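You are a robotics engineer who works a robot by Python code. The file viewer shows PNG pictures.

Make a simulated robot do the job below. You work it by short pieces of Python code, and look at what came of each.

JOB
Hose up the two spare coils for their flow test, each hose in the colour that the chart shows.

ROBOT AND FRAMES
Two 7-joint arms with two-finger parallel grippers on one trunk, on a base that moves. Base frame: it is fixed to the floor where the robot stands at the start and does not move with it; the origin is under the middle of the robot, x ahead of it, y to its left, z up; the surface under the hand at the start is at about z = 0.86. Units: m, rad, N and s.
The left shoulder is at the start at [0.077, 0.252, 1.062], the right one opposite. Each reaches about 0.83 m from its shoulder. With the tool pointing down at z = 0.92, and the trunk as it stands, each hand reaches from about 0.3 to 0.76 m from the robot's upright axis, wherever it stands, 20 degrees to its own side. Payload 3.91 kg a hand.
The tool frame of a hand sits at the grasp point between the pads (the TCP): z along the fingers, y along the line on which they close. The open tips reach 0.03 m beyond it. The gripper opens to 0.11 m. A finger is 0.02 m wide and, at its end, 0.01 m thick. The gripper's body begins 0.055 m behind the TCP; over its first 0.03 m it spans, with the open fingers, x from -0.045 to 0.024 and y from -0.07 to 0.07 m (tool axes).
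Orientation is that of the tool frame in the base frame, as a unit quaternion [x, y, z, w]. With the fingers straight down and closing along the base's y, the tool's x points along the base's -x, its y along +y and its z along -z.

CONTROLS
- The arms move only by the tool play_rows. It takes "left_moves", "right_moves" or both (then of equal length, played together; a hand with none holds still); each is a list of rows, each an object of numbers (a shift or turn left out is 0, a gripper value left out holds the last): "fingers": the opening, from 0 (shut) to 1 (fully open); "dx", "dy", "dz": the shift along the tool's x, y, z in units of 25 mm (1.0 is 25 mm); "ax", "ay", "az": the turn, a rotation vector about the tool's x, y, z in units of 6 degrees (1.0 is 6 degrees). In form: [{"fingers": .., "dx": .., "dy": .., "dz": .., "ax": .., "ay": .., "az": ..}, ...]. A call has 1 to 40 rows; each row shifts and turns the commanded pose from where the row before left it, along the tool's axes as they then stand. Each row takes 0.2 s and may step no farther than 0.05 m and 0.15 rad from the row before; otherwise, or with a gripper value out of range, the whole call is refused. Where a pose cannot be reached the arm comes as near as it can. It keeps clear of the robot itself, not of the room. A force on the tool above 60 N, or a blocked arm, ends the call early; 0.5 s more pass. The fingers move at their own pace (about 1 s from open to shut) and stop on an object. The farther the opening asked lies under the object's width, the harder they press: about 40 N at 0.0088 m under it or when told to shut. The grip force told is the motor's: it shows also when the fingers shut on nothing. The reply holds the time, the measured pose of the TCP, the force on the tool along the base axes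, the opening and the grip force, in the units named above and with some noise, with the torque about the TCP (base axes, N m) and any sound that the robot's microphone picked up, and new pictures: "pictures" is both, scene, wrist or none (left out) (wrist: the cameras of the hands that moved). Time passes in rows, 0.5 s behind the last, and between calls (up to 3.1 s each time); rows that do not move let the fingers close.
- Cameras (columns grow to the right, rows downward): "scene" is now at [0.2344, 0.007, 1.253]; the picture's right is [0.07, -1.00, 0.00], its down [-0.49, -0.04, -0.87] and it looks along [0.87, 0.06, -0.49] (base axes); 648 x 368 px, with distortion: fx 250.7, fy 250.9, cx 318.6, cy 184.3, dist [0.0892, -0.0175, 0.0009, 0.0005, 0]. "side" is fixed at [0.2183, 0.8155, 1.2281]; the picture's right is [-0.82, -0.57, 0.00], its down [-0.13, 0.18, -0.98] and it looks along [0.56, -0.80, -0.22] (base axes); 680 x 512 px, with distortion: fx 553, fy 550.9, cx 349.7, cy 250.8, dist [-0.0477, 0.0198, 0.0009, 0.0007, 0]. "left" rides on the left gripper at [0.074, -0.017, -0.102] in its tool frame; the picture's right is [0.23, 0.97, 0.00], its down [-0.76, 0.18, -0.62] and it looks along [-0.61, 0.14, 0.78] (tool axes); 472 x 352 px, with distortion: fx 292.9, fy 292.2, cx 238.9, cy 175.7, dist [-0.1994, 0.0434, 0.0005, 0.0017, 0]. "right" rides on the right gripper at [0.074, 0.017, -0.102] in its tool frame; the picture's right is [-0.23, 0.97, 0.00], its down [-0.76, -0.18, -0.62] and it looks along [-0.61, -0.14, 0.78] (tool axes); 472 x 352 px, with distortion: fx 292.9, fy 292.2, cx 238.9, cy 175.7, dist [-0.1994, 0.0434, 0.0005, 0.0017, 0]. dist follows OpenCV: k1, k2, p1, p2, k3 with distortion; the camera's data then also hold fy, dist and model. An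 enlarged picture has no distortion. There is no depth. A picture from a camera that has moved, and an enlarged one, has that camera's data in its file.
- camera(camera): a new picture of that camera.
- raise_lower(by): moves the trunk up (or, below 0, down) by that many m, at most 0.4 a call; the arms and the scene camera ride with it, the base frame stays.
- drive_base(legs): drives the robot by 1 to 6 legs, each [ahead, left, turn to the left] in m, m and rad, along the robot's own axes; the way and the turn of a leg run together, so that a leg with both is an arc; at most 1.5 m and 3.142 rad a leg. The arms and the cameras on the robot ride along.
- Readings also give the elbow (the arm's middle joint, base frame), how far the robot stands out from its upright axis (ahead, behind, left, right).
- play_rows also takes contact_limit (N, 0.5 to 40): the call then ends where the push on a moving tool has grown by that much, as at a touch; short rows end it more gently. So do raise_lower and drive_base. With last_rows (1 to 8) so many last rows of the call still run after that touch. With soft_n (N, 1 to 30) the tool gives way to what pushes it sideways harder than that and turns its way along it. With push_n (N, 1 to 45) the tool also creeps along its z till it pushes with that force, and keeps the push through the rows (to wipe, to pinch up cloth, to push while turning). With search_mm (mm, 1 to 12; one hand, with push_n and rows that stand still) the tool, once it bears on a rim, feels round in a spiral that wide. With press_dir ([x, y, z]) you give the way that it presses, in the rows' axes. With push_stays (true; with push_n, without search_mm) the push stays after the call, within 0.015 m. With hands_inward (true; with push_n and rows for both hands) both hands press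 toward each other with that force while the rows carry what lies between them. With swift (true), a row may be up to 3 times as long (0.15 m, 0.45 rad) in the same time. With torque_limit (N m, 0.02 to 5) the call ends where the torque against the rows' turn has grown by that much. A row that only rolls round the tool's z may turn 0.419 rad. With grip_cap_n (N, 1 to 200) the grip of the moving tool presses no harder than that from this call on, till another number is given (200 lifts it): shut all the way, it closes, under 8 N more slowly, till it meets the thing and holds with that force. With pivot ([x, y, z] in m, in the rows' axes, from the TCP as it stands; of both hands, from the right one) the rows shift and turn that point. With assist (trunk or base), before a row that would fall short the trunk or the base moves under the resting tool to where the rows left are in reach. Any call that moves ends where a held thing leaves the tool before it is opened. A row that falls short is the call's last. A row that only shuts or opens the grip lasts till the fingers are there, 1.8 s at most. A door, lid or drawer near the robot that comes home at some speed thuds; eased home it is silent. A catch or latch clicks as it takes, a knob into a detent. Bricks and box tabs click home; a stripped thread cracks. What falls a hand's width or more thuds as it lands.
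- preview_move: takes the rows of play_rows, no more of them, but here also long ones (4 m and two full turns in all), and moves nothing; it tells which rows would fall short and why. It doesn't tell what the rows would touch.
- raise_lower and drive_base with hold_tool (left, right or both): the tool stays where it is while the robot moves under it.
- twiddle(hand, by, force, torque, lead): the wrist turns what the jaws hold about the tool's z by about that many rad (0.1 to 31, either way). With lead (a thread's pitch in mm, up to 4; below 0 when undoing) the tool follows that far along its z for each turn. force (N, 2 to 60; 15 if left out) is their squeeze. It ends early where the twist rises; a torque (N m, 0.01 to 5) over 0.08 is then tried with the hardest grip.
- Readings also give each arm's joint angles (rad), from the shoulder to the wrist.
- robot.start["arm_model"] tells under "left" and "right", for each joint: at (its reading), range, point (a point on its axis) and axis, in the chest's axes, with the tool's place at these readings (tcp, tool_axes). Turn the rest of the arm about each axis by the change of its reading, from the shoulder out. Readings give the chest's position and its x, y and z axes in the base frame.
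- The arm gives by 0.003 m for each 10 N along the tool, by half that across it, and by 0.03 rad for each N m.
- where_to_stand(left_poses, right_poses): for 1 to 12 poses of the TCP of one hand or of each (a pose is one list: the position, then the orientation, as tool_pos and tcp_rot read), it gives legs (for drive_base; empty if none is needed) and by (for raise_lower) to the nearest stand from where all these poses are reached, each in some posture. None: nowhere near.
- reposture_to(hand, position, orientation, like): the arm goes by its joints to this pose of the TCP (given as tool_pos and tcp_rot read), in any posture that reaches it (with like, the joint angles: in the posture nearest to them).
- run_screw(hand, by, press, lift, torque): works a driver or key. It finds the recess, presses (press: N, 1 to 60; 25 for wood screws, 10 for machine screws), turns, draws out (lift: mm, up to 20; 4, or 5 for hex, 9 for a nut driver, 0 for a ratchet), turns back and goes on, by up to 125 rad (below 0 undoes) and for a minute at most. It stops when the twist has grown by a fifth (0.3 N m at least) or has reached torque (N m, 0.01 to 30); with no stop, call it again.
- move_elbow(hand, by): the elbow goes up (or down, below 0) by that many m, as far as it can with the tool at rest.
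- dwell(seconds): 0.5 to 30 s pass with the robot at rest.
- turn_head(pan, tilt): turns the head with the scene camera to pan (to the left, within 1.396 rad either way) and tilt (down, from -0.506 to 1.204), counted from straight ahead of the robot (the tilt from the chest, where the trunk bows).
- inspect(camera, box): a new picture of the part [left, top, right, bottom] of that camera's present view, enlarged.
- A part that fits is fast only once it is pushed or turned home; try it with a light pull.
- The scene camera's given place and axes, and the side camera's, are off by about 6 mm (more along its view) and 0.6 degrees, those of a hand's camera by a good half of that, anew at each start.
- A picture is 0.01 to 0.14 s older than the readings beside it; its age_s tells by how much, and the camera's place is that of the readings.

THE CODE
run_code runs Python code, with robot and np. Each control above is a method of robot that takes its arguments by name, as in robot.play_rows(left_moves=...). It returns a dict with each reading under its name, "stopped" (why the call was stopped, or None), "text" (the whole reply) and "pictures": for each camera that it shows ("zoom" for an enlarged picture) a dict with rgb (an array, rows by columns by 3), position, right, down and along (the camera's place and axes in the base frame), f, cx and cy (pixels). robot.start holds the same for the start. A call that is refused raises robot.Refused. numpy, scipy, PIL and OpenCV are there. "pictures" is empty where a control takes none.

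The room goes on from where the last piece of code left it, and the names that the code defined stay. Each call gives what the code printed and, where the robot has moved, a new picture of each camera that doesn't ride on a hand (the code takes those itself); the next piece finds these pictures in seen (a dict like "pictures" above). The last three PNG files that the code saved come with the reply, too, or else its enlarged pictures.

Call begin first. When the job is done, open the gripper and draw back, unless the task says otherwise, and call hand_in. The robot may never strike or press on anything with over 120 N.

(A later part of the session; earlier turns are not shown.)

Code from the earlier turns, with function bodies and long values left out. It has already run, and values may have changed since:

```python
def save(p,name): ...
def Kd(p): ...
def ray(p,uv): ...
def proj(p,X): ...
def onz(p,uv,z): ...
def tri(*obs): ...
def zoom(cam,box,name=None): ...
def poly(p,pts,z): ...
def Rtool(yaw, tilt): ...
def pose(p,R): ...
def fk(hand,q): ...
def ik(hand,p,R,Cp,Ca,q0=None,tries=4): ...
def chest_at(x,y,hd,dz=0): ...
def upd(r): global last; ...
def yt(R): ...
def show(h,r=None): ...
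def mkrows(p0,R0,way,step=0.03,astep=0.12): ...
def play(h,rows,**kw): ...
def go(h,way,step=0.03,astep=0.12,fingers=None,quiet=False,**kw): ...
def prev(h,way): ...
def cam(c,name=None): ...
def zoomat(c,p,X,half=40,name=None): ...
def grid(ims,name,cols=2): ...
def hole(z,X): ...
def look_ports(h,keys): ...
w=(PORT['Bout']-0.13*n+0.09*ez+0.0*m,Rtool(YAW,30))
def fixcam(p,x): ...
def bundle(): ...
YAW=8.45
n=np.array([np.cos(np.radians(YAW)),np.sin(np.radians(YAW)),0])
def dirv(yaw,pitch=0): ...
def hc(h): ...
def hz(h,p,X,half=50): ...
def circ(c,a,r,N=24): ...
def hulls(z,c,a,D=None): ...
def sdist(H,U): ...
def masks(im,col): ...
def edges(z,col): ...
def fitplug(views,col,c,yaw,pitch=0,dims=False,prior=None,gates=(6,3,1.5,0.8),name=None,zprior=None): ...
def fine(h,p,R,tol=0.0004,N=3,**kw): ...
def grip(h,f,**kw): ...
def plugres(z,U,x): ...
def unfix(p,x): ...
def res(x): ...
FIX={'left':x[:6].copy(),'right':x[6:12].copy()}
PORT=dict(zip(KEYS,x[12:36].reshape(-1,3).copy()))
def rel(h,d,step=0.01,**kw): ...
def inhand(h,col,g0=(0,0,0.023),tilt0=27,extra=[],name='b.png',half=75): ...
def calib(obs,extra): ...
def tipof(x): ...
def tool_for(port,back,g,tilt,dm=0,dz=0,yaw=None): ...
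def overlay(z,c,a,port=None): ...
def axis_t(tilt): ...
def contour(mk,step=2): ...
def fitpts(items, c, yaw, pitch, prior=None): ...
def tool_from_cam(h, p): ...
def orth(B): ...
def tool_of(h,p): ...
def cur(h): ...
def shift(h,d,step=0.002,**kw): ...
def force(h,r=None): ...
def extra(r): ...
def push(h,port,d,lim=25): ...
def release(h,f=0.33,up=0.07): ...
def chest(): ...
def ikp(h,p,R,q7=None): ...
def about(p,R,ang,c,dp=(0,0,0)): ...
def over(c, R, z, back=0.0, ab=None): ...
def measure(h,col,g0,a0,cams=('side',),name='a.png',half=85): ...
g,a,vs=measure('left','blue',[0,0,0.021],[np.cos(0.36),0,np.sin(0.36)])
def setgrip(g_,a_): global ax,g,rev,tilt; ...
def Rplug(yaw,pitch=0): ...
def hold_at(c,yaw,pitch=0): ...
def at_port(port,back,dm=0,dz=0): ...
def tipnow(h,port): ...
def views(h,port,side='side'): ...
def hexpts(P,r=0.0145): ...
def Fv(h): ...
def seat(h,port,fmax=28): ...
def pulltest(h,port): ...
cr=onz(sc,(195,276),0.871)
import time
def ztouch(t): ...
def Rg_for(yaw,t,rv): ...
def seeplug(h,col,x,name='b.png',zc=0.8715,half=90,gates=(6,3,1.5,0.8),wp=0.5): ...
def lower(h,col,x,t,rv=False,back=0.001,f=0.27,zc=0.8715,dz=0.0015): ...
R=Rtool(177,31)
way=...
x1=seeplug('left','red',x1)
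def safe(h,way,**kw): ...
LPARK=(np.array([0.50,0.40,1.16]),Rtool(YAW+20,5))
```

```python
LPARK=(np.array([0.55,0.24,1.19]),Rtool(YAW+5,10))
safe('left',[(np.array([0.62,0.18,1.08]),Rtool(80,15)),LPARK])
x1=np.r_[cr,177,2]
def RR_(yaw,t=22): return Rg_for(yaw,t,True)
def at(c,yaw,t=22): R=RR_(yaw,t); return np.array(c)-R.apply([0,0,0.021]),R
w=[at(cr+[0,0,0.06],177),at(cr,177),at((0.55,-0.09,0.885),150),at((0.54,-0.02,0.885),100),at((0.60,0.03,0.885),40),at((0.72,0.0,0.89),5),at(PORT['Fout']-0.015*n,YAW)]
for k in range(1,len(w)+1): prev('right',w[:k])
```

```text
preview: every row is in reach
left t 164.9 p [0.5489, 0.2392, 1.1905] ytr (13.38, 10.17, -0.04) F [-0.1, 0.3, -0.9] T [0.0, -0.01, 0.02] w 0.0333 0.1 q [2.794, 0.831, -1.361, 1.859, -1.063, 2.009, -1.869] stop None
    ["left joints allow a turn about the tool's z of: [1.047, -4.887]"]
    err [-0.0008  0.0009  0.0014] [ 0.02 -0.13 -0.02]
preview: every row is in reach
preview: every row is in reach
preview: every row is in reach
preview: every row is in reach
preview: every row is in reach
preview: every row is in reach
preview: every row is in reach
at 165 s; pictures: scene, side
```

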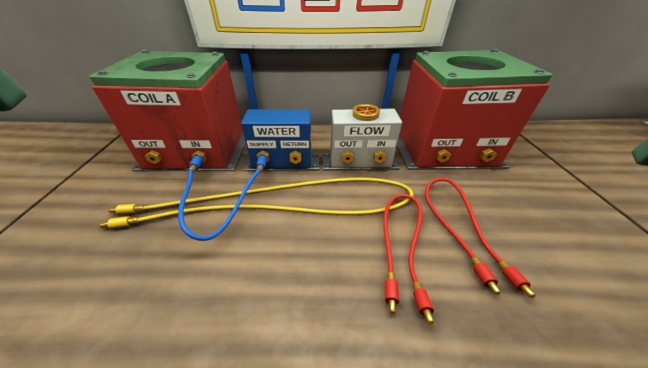

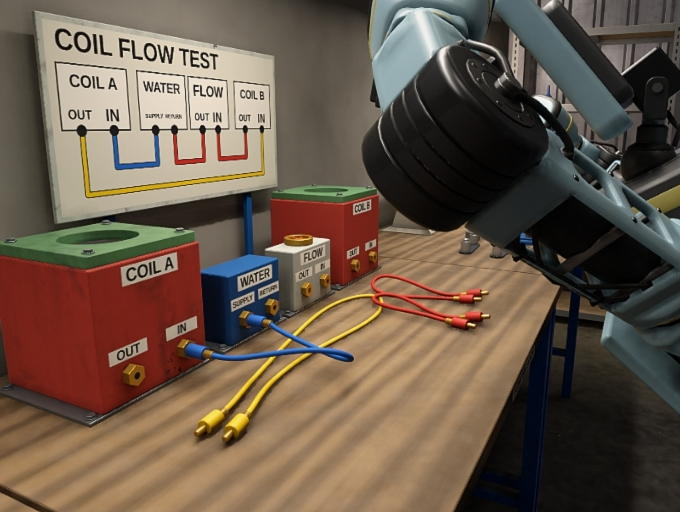

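```python
safe('right',[at(cr+[0,0,0.07],177)],fingers=0.26)
x1=seeplug('right','red',x1)
x1=lower('right','red',x1,21,rv=True,f=0.255,back=0.001)
```

```text
preview: every row is in reach
right t 167.4 p [0.6242, -0.1034, 0.9613] ytr (-2.97, -22.03, -0.34) F [-0.5, -0.3, -0.9] T [0.0, 0.05, -0.01] w 0.029 0.0 q [2.279, 0.55, -1.513, 1.773, -1.042, 1.728, -1.672] stop None
    ["right joints allow a turn about the tool's z of: [5.236, -1.396]"]
    err [ 0.0019 -0.0013  0.0011] [-0.22  0.12  0.04]
fit [ 0.6121 -0.1014  0.8729] yaw 176.6 pitch 2.5 [] [(157, 0.22)]
fit [ 0.6119 -0.1013  0.8729] yaw 176.6 pitch 2.6 [] [(186, 0.24)]
right t 171.2 p [0.6213, -0.1016, 0.893] ytr (-3.33, -21.22, -0.27) F [-0.3, -0.6, 0.1] T [0.0, 0.01, -0.03] w 0.0281 0.0 q [2.164, 0.564, -1.566, 1.822, -1.178, 1.63, -1.677] stop None
    ["right joints allow a turn about the tool's z of: [5.236, -1.396]"]
    err [-0.      0.002  -0.0003] [-0.18  0.14 -0.09]
fit [ 0.6121 -0.0992  0.8717] yaw 176.8 pitch 2.1 [] [(221, 0.26)]
g [0.0004 0.0002 0.0232]
at 171 s; pictures: scene, side, b.png, a.png
```

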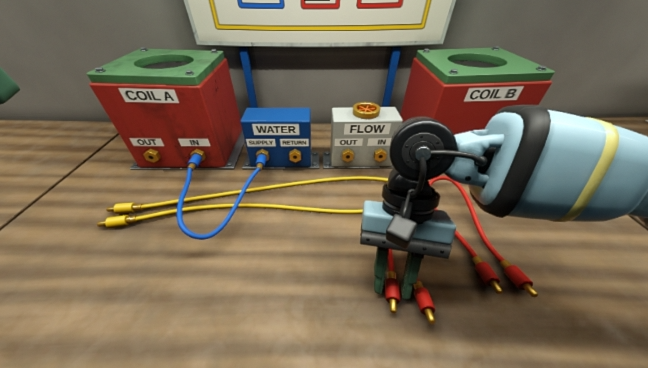

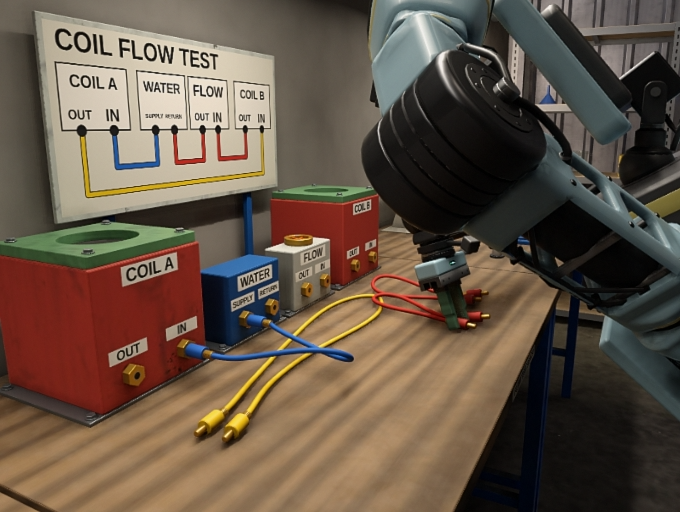

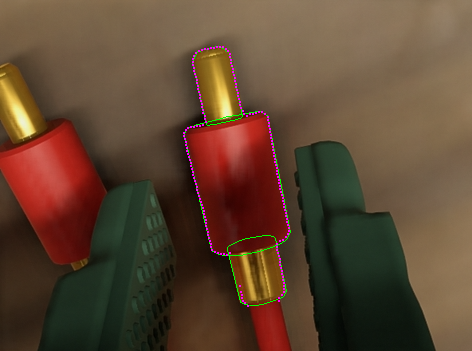

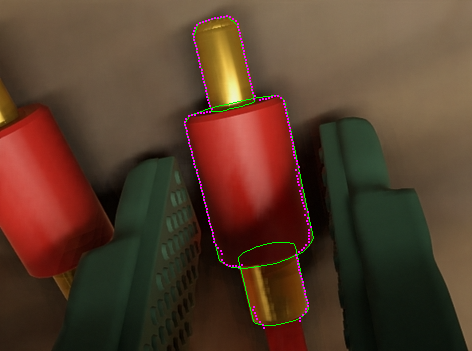

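```python
grip('right',0.0)
setgrip([0.0004,0,0.0225],[np.cos(np.radians(19)),0,np.sin(np.radians(19))])
p0,R0=cur('right')
go('right',[(p0+[0,0,0.012],R0),hold_at((0.58,-0.085,0.888),142)],step=0.01,astep=0.06)
g_,a_,vs=measure('right','red',g,ax,cams=('side','scene'))
```

```text
right t 172.2 p [0.6213, -0.1016, 0.8929] ytr (-3.33, -21.22, -0.27) F [0.1, 1.1, -0.6] T [0.01, -0.01, 0.0] w 0.0181 40.0 q [2.164, 0.564, -1.566, 1.822, -1.18, 1.63, -1.677] stop None
    ["right joints allow a turn about the tool's z of: [5.236, -1.396]"]
right t 175.1 p [0.5866, -0.0907, 0.9087] ytr (-37.9, -19.48, 0.01) F [0.3, -0.1, -0.4] T [0.03, 0.01, 0.02] w 0.0181 40.3 q [2.222, 0.674, -1.581, 2.058, -1.208, 1.388, -0.991] stop None
    ["right joints allow a turn about the tool's z of: [4.538, -2.094]"]
    err [-0.0006 -0.0019 -0.0004] [0.19 0.46 0.18]
fit [ 0.5798 -0.086   0.8881] yaw 141.9 pitch 0.6 [] [(154, 0.24), (43, 0.3), (57, 0.61)]
in hand g [0.0007 0.001  0.0221] axis [0.9459 0.0041 0.3244] tilt 18.9 skew 0.2
at 175 s; pictures: scene, side, a.png
```

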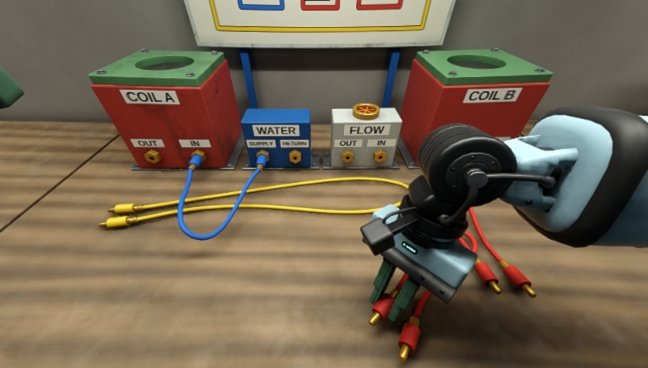

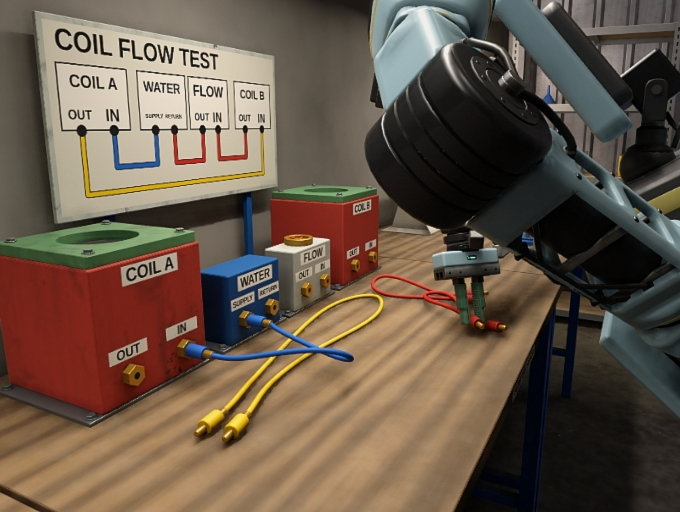

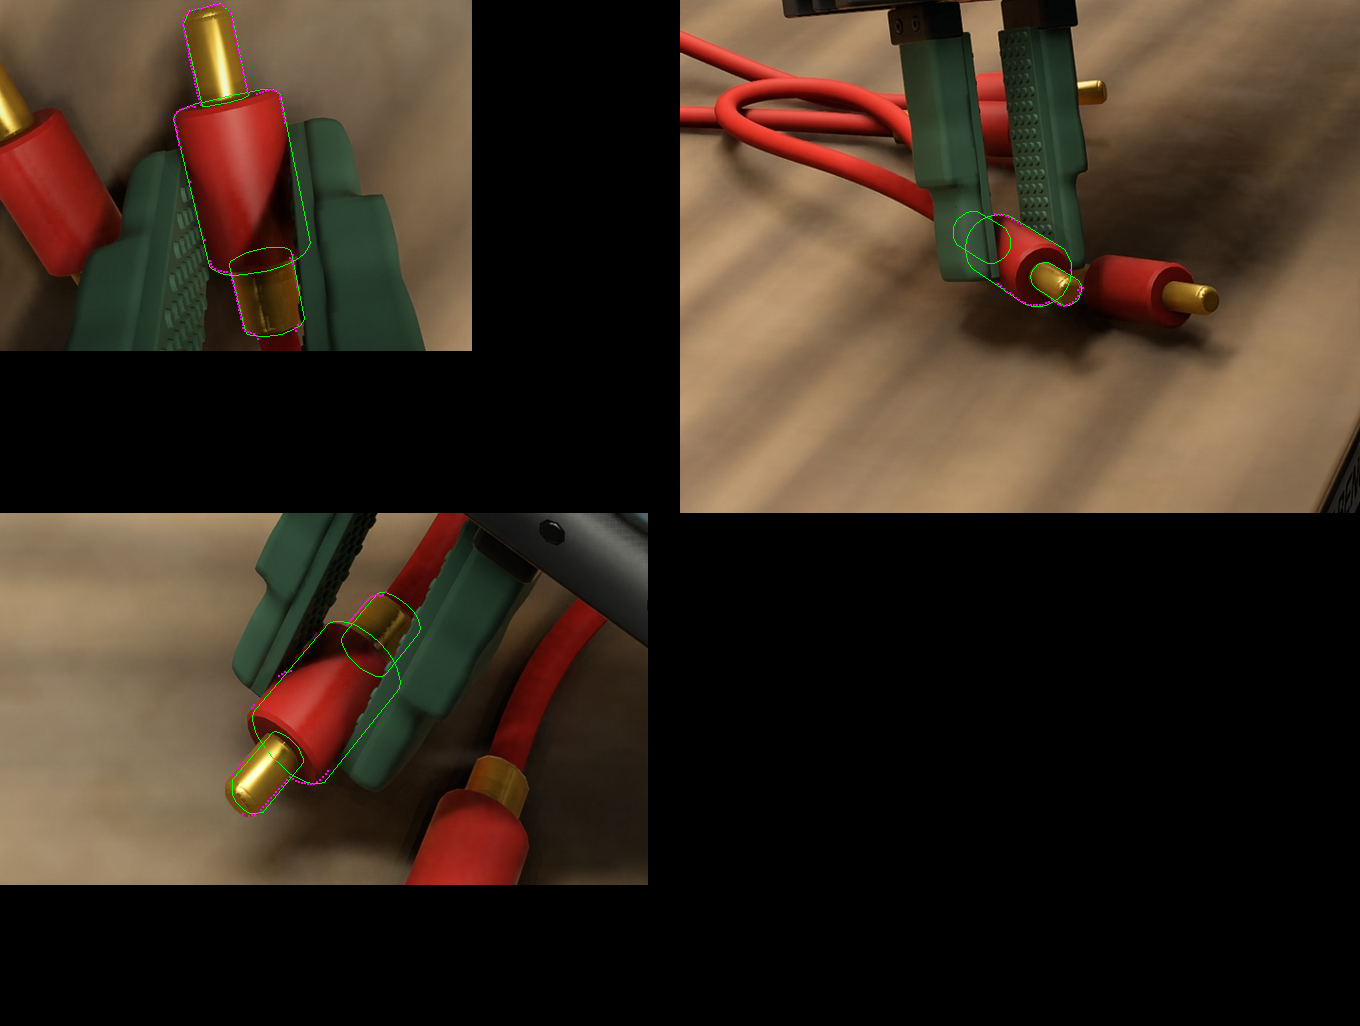

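```python
setgrip(g_,a_)
safe('right',[hold_at((0.585,-0.075,0.93),142),hold_at((0.60,-0.05,1.01),142)],step=0.012)
zoom('side',[380,200,560,360],'a.png')
```

```text
preview: every row is in reach
right t 177.9 p [0.606, -0.0547, 1.0307] ytr (-37.78, -18.79, 0.14) F [-0.1, 0.1, -0.6] T [0.03, 0.03, -0.01] w 0.0181 40.4 q [2.431, 0.52, -1.464, 1.817, -0.984, 1.567, -0.986] stop None
    ["right joints allow a turn about the tool's z of: [4.363, -2.094]"]
    err [-0.0002  0.0003  0.0014] [-0.08 -0.4   0.27]
at 178 s; pictures: scene, side, a.png
```

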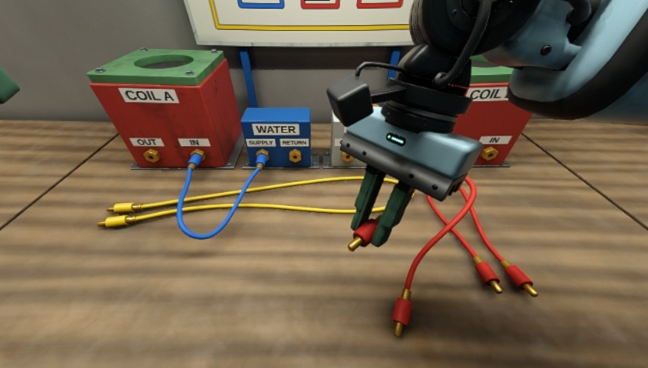

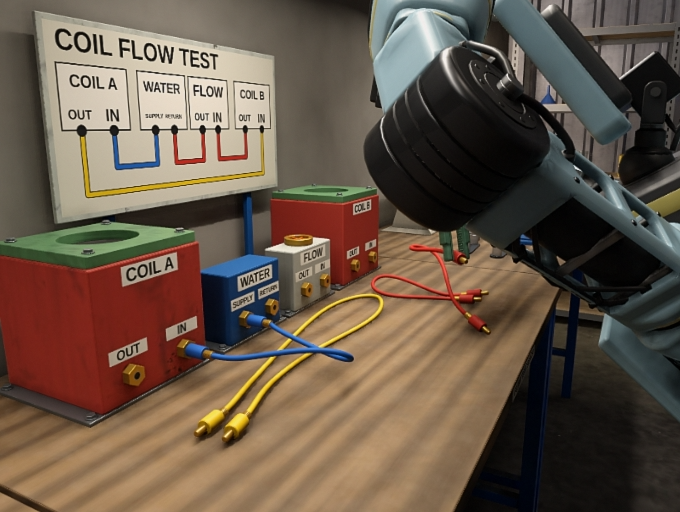

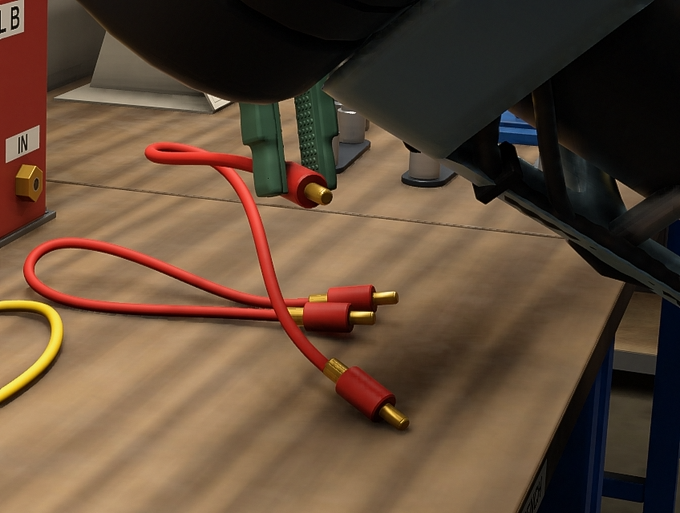

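```python
safe('right',[hold_at((0.61,-0.04,1.07),142)],step=0.012)
zoom('side',[380,180,560,360],'a.png')
```

```text
preview: every row is in reach
right t 180.1 p [0.617, -0.0455, 1.09] ytr (-38.37, -19.12, -0.07) F [-0.6, 0.6, -0.9] T [0.06, 0.02, 0.01] w 0.0181 40.0 q [2.503, 0.449, -1.401, 1.655, -0.911, 1.682, -0.993] stop None
    ["right joints allow a turn about the tool's z of: [4.189, -2.094]"]
    err [0.0009 0.0004 0.0001] [ 0.11  0.23 -0.36]
at 180 s; pictures: scene, side, a.png
```

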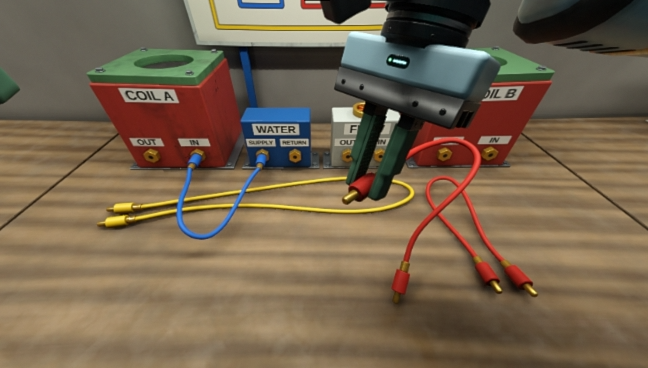

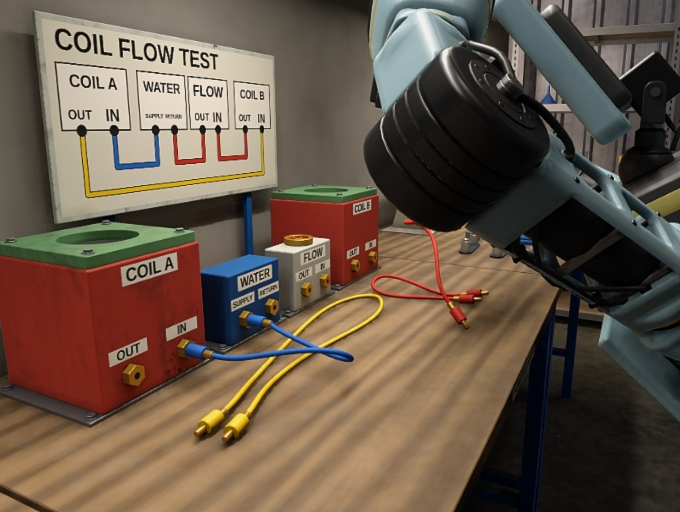

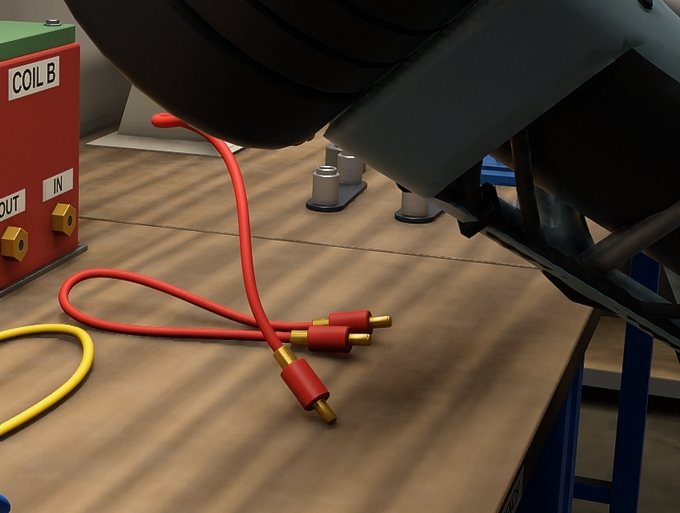

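```python
sd=fixcam(zoom('side',[420,280,500,340]),FIX['side']); sc=fixcam(zoom('scene',[345,245,455,310]),FIX['scene']); grid([sd,sc],'a.png')
print(tri((fixcam(seen['side'],FIX['side']),(467.5,328)),(fixcam(seen['scene'],FIX['scene']),(396.5,303))))
```

```text
(array([ 0.5986, -0.1064,  0.8643]), [0.001, 0.001])
at 180 s; pictures: a.png
```

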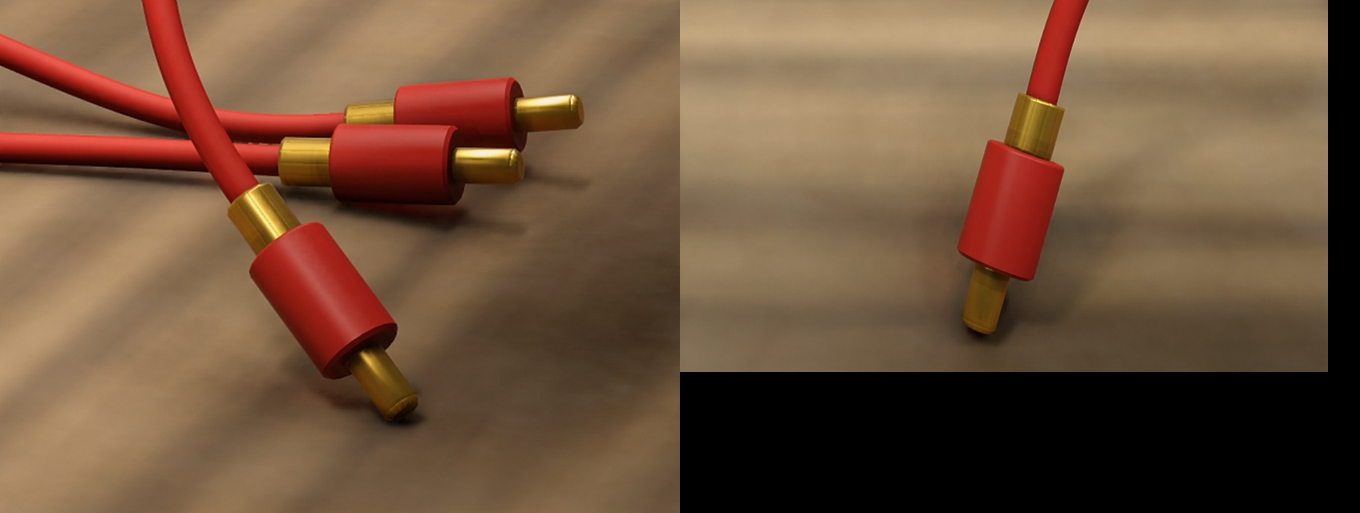

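```python
safe('right',[hold_at((0.62,-0.04,1.115),142)],step=0.01)
robot.dwell(seconds=1)
sd=fixcam(zoom('side',[410,255,500,335]),FIX['side']); sc=fixcam(zoom('scene',[345,225,475,305]),FIX['scene']); grid([sd,sc],'a.png')
```

```text
preview: every row is in reach
right t 181.6 p [0.6259, -0.0454, 1.1348] ytr (-37.7, -18.7, -0.06) F [0.3, 0.0, -0.8] T [0.07, 0.03, 0.01] w 0.0181 39.9 q [2.573, 0.405, -1.384, 1.52, -0.866, 1.775, -1.037] stop None
    ["right joints allow a turn about the tool's z of: [4.189, -2.094]"]
    err [ 0.0002 -0.0002 -0.0003] [-0.19 -0.19  0.16]
at 183 s; pictures: scene, side, a.png
```

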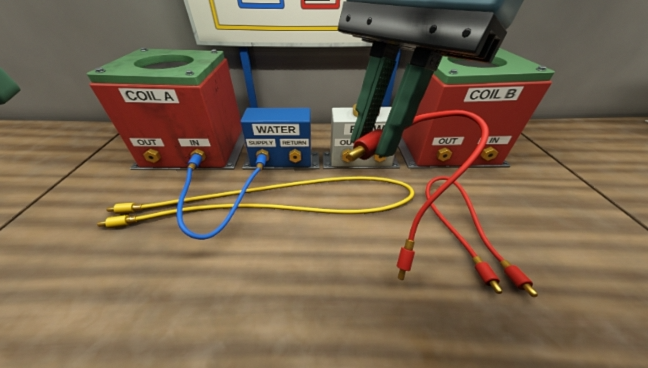

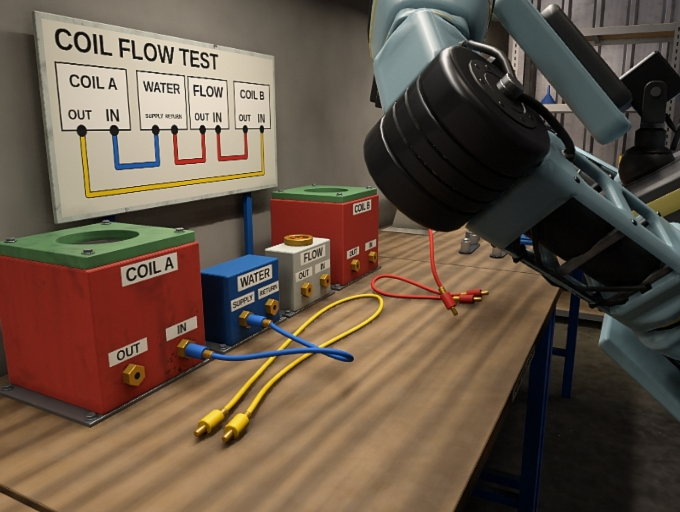

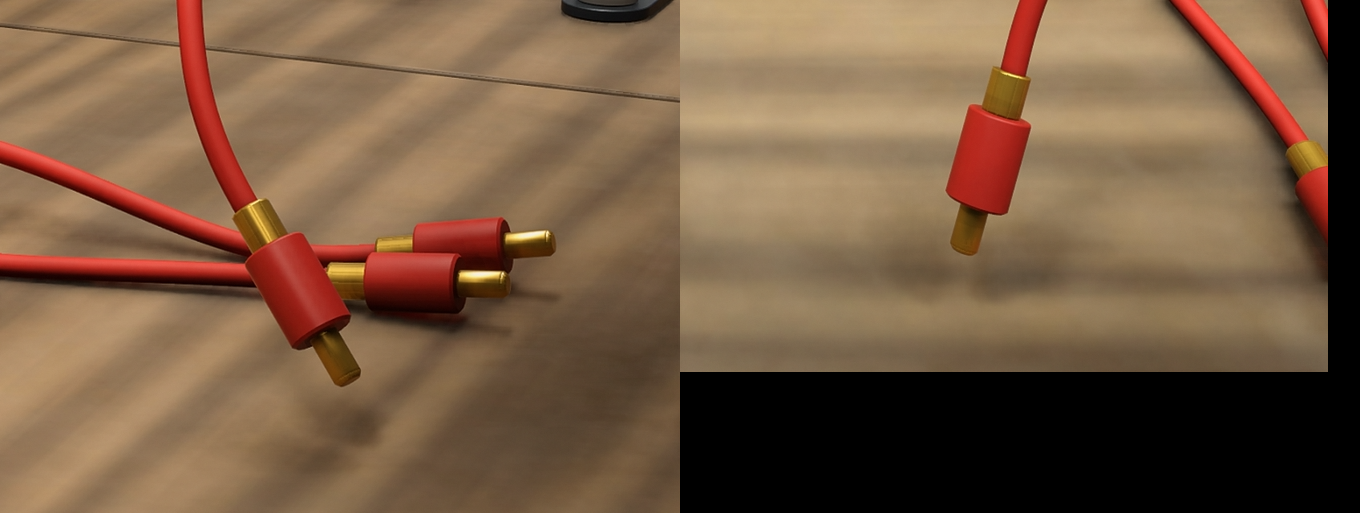

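```python
zoom('scene',[165,140,300,250],'a.png'); zoom('side',[225,300,365,385],'b.png')
```

```text
at 184 s; pictures: a.png, b.png
```

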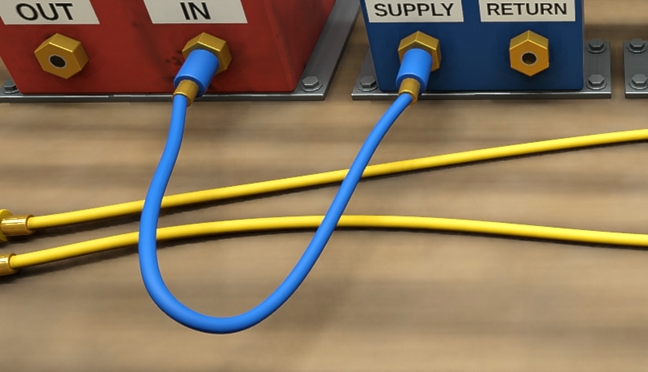

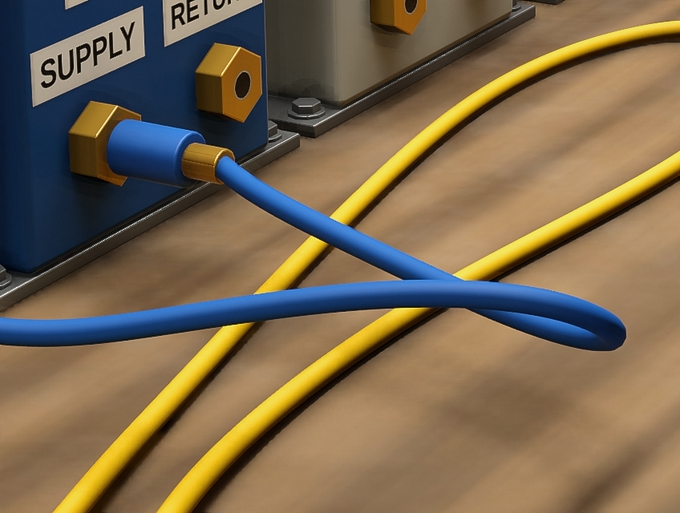

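```python
safe('right',[hold_at((0.66,-0.04,1.115),100),hold_at((0.72,-0.035,1.115),60),hold_at((0.755,-0.03,1.115),25)],step=0.012,astep=0.07)
robot.dwell(seconds=1)
```

```text
preview: every row is in reach
right t 190.1 p [0.749, -0.0324, 1.1359] ytr (-155.25, -18.81, -0.35) F [-0.2, 0.0, -1.0] T [-0.01, -0.06, 0.0] w 0.0181 39.5 q [2.704, 0.325, -1.611, 1.384, -1.293, 1.566, 0.784] stop None
    ["right joints allow a turn about the tool's z of: [2.269, -3.665]"]
    err [0.0011 0.0006 0.0008] [ 0.29  0.25 -0.18]
at 191 s; pictures: scene, side
```

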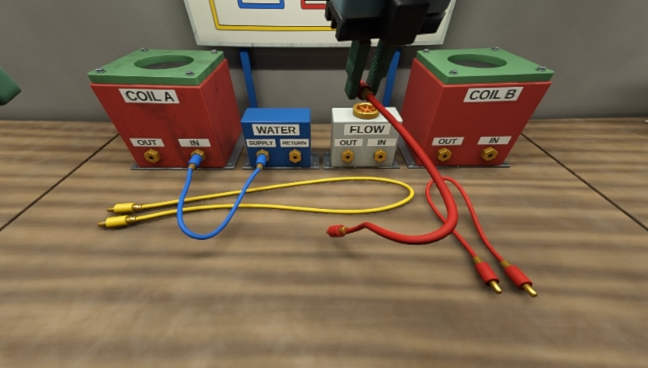

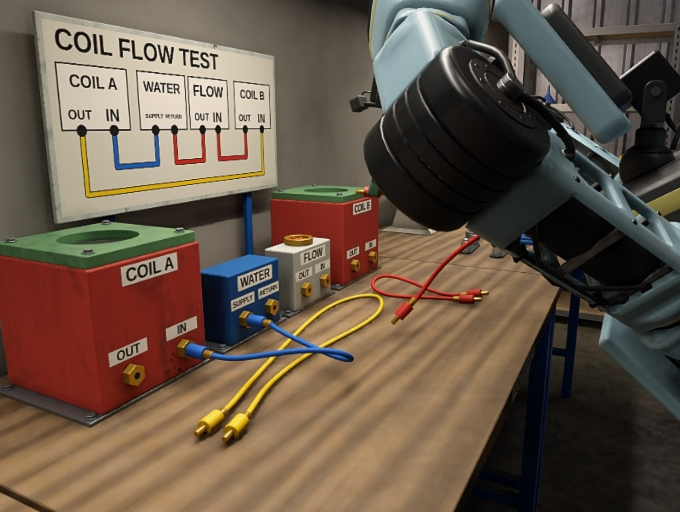

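```python
safe('right',[hold_at((0.755,-0.03,1.09),25),hold_at((0.725,-0.045,1.0),25),hold_at((0.70,-0.055,0.92),25),hold_at((0.69,-0.058,0.885),25)],step=0.012)
```

```text
preview: every row is in reach
right t 197.5 p [0.682, -0.0598, 0.9053] ytr (-155.12, -18.68, 0.24) F [0.6, 0.6, -0.1] T [0.01, -0.02, 0.0] w 0.0181 40.2 q [2.443, 0.511, -1.833, 2.009, -1.686, 1.241, 1.225] stop None
    ["right joints allow a turn about the tool's z of: [1.745, -4.189]"]
    err [-0.0005  0.0005 -0.001 ] [-0.23  0.22 -0.14]
at 197 s; pictures: scene, side
```

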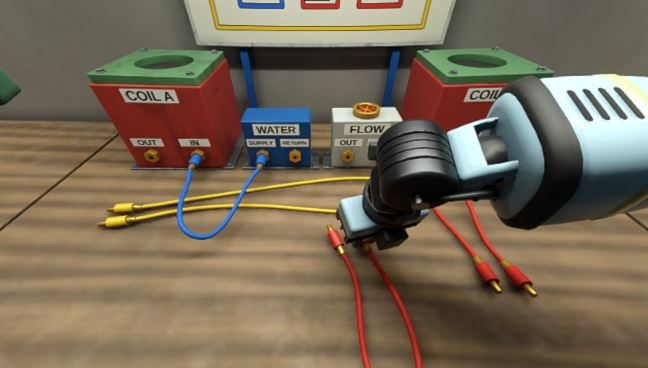

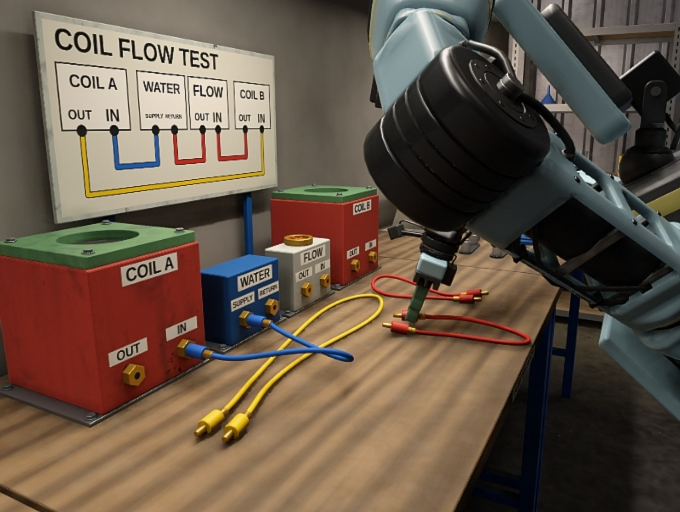

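```python
p0,R0=cur('right')
go('right',(np.r_[p0[:2],0.890],R0),step=0.003,contact_limit=2.5)
shift('right',[0,0,0.001])
play('right',[dict(fingers=0.26),{}])
p0,R0=cur('right'); go('right',[(p0+[0,0,0.04],R0),(p0+[0.02,0.02,0.09],R0)],step=0.012)
p=hc('right'); save(p,'a.png')
ps=hc('scene'); cr=onz(ps,(336,239),0.872); print(cr)
for rv,t in((True,22),(True,28)):
    R=Rg_for(30,t,rv); R2=Rg_for(YAW,t,rv)
    prev('right',[(cr-R.apply([0,0,0.021]),R),(PORT['ret']-0.010*n-R2.apply([0,0,0.021]),R2)])
    ikp('right',PORT['ret']-0.010*n-R2.apply([0,0,0.021]),R2)
```

```text
right t 199.2 p [0.6843, -0.0618, 0.893] ytr (-155.12, -18.68, 0.24) F [-0.2, -0.8, 0.0] T [0.01, -0.01, -0.01] w 0.0181 40.0 q [2.421, 0.51, -1.845, 2.009, -1.716, 1.229, 1.234] stop stopped in row 5 (right hand): the force on the tool changed by as much as was asked; the commanded pose now lies on the row's line, as far along as the tool got
    ["right joints allow a turn about the tool's z of: [1.745, -4.189]", "stopped in row 5 (right hand): the force on the tool changed by as much as was asked; the commanded pose now lies on the row's line, as far along as the tool got"]
    err [-0.0005 -0.0004  0.0032] [-0.12 -0.04  0.08]
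right t 202.6 p [0.701, -0.0409, 0.9827] ytr (-155.09, -19.05, 0.2) F [-1.5, 0.2, 0.1] T [0.01, 0.01, -0.01] w 0.0282 0.1 q [2.527, 0.454, -1.728, 1.855, -1.527, 1.342, 1.105] stop None
    ["right joints allow a turn about the tool's z of: [1.92, -4.014]"]
    err [-0.001  -0.0003 -0.0016] [ 0.11  0.13 -0.07]
[ 0.6945 -0.0107  0.872 ]
preview: right hand would fall short: row 2 (row 2: the arm would meet the robot's body; short by 0.006 m and 0.017 rad; no clear posture reaches the last pose from here; it does with the base 0.1 m ahead and 0.0 to the left; it does with the tool turned by [0.192, -0.157, 0.07] rad about the base axes; with assist the robot looks for a place from which the rows are in reach)
right [0.867 0.099 0.928] (-171.55, -22.0, 0.0) [ 2.21 -0.25 -1.57  0.54 -1.79  1.35  0.8 ] err 0.0 0.0 margin 0.15 [ 0.59 -0.14  1.09]
preview: every row is in reach
right [0.866 0.099 0.927] (-171.55, -28.0, 0.0) [ 2.2  -0.15 -1.57  0.78 -1.92  1.31  0.96] err 0.0 0.0 margin 0.25 [ 0.6  -0.17  1.08]
at 203 s; pictures: scene, side, a.png
```

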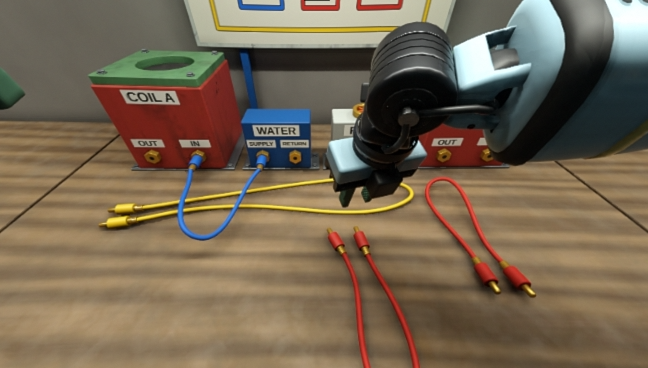

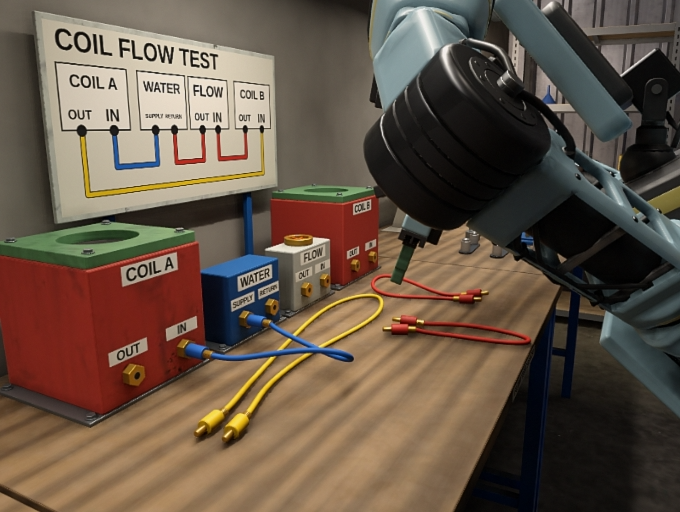

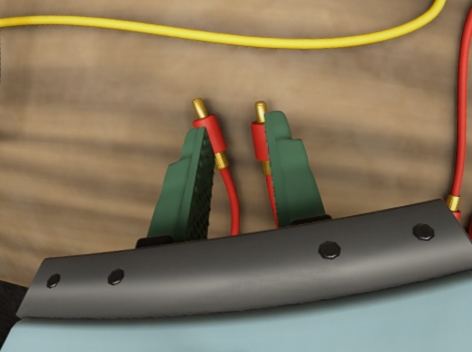

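```python
RPARK=(np.array([0.68,-0.36,1.10]),Rtool(-130,-12))
safe('right',[(np.array([0.70,-0.12,1.06]),Rtool(-150,-15)),RPARK])
ps=hc('scene'); zs=hz('scene',ps,cr,54); sd=hz('side',hc('side'),cr,57)
x2=fitplug([zs,sd],'red',cr,38,5,name='c.png')
R=Rtool(x2[3],24+x2[4]); R2=Rtool(YAW,24)
prev('left',[(np.array([0.66,0.1,1.05]),Rtool(25,25)),(x2[:3]-R.apply([0,0,0.021]),R),(PORT['ret']-0.010*n-R2.apply([0,0,0.021]),R2)])
```

```text
preview: every row is in reach
right t 205.6 p [0.6839, -0.3619, 1.1028] ytr (-129.91, -12.27, 0.03) F [-0.4, -0.1, 0.7] T [0.02, 0.01, 0.02] w 0.0282 0.0 q [2.684, 1.197, -1.529, 1.796, -1.215, 1.84, -0.049] stop None
    ["right joints allow a turn about the tool's z of: [2.967, -2.967]"]
    err [ 0.0047 -0.002   0.0029] [ 0.13 -0.25  0.1 ]
fit [ 0.6885 -0.0103  0.8739] yaw 30.7 pitch -2.4 [] [(124, 0.24), (84, 0.38)]
preview: every row is in reach
at 206 s; pictures: scene, side, c.png
```

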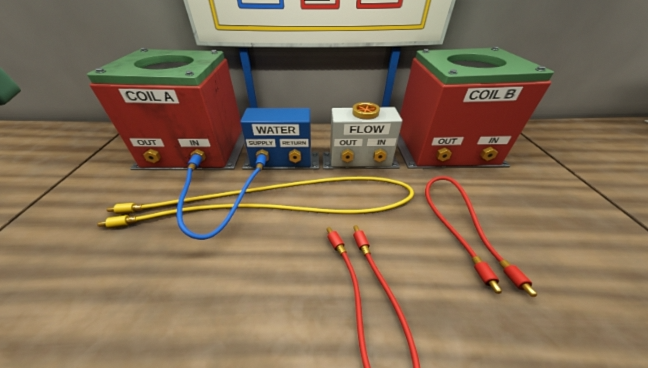

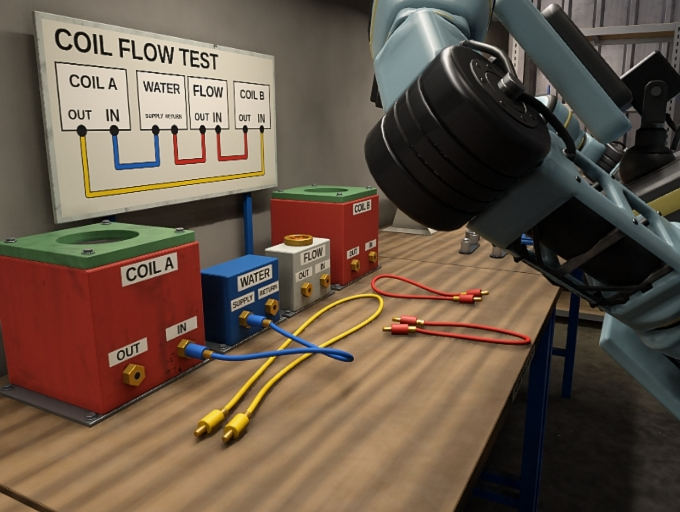

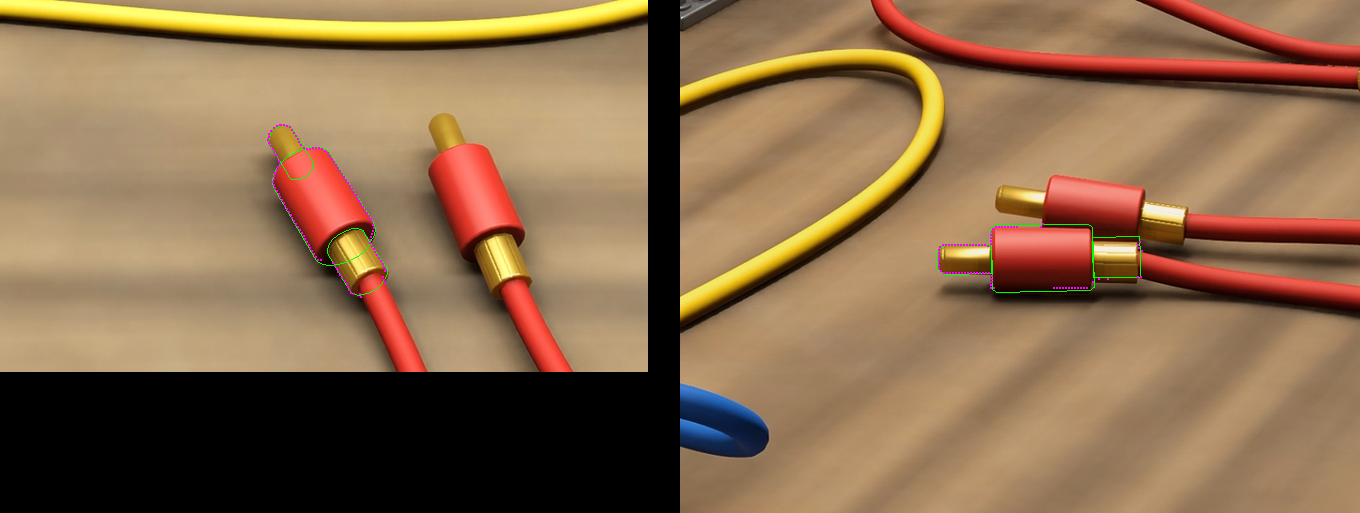

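```python
x2[4]=0; x2[2]=0.8715; R=Rtool(x2[3],24)
safe('left',[(np.array([0.66,0.1,1.05]),Rtool(25,25)),(x2[:3]-R.apply([0,0,0.021])+[0,0,0.06],R)],fingers=0.26)
x2=seeplug('left','red',x2)
x2=lower('left','red',x2,24,f=0.255,back=0.001)
```

```text
preview: every row is in reach
left t 208.8 p [0.6805, -0.0154, 0.9493] ytr (30.85, 23.97, 0.09) F [0.7, -1.0, 0.4] T [0.03, 0.04, 0.0] w 0.0284 0.0 q [2.454, 0.061, -1.712, 1.66, -1.649, 1.595, -1.159] stop None
    ["left joints allow a turn about the tool's z of: [1.745, -4.189]"]
    err [ 0.0007  0.     -0.0008] [0.03 0.03 0.11]
fit [ 0.6883 -0.0115  0.8715] yaw 31.9 pitch 0.1 [] [(147, 0.18)]
fit [ 0.6885 -0.0116  0.8714] yaw 32.0 pitch 0.3 [] [(144, 0.2)]
left t 212.1 p [0.678, -0.016, 0.8934] ytr (32.09, 23.8, -0.36) F [-0.1, 0.2, -0.3] T [0.03, 0.01, 0.01] w 0.0284 0.1 q [2.391, 0.044, -1.808, 1.686, -1.714, 1.508, -1.07] stop None
    ["left joints allow a turn about the tool's z of: [1.92, -4.189]"]
    err [-0.0004  0.0026 -0.0002] [-0.34 -0.13  0.11]
fit [ 0.6897 -0.0097  0.8714] yaw 32.2 pitch 0.8 [] [(143, 0.33)]
g [-0.0019 -0.0012  0.0247]
at 212 s; pictures: scene, side, b.png, a.png
```

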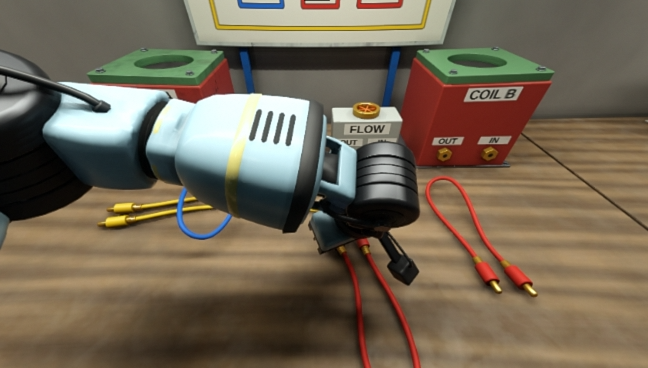

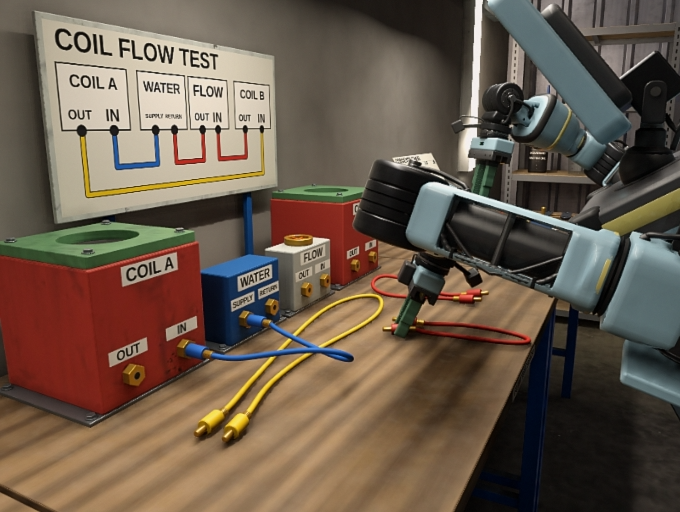

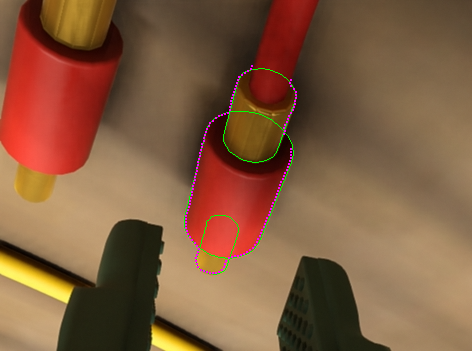

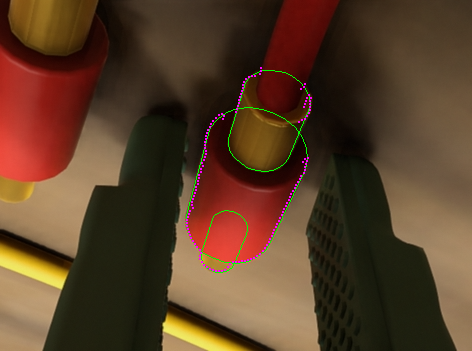

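```python
grip('left',0.0)
setgrip([0.0,0,0.0225],axis_t(24))
p0,R0=cur('left')
go('left',[(p0+[0,0,0.02],R0)],step=0.01,quiet=True)
g_,a_,vs=measure('left','red',g,ax,cams=('side',),name='c.png',half=75)
safe('left',[hold_at((0.74,0.05,0.90),25),at_port('ret',0.05)],step=0.012,astep=0.06)
p=hc('left'); save(p,'a.png')
```

```text
left t 213.1 p [0.678, -0.0159, 0.8934] ytr (32.09, 23.8, -0.36) F [-0.2, -0.5, -0.6] T [-0.01, -0.04, 0.01] w 0.0185 40.4 q [2.391, 0.044, -1.808, 1.688, -1.716, 1.508, -1.068] stop None
    ["left joints allow a turn about the tool's z of: [1.92, -4.189]"]
fit [ 0.6868 -0.0103  0.892 ] yaw 32.8 pitch 0.5 [] [(138, 0.3), (105, 0.37)]
in hand g [-0.0009  0.0002  0.0236] axis [-0.9184  0.0124  0.3954] tilt 23.3 skew 0.7
preview: every row is in reach
left t 217.3 p [0.7959, 0.0879, 0.9264] ytr (8.57, 24.09, 0.05) F [-0.1, 0.2, -1.4] T [-0.02, -0.02, 0.03] w 0.0185 40.4 q [2.372, 0.293, -1.777, 1.471, -1.731, 1.306, -1.908] stop None
    ["left joints allow a turn about the tool's z of: [1.047, -5.411]"]
    err [ 0.0017  0.0006 -0.0016] [ 0.12 -0.19  0.1 ]
at 218 s; pictures: scene, side, c.png, a.png
```

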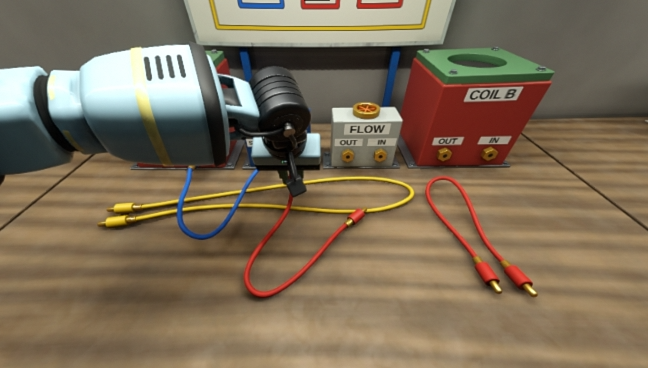

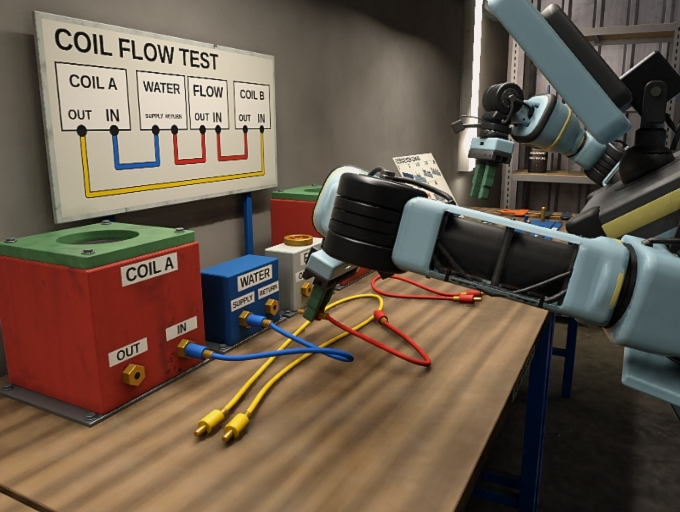

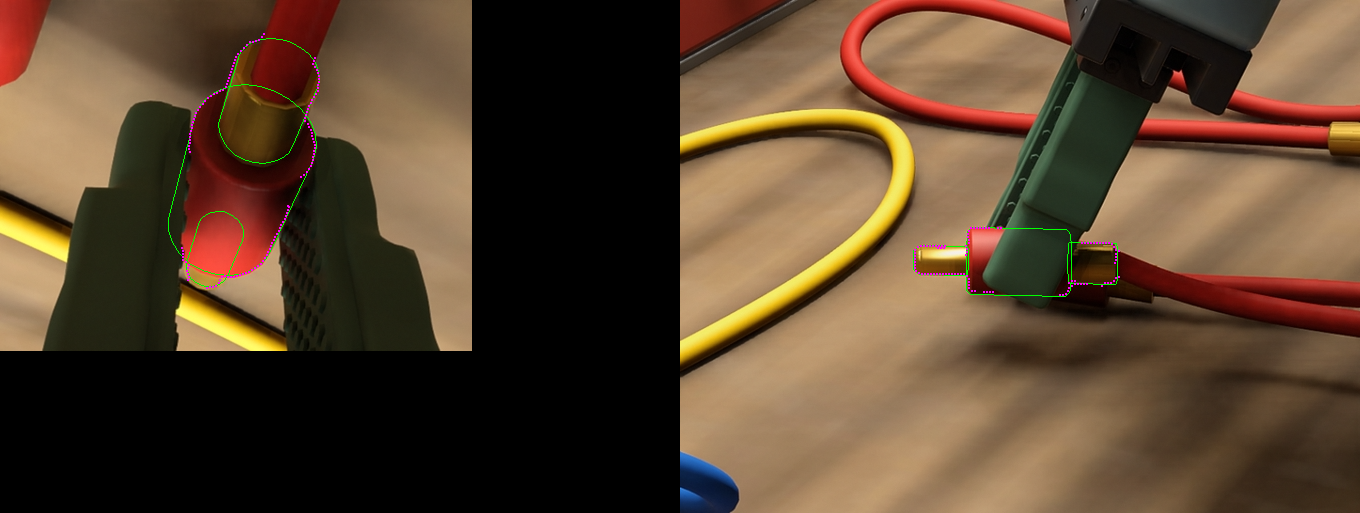

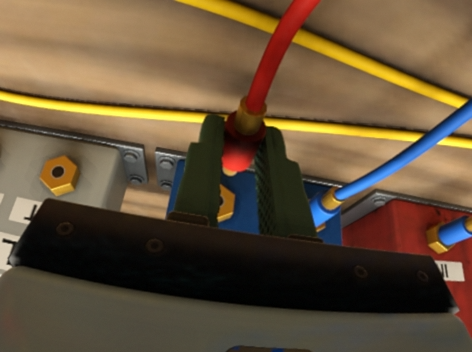

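```python
setgrip([g_[0],0.0,g_[2]-0.0008],axis_t(23.6))
go('left',at_port('ret',0.012),step=0.007,quiet=True); tipnow('left','ret')
z,sd=views('left','ret')
```

```text
tip (n,m,z) mm [-13.9  -0.3   0.5] yaw err -0.0 pitch -0.0
at 219 s; pictures: scene, side, a.png, b.png
```

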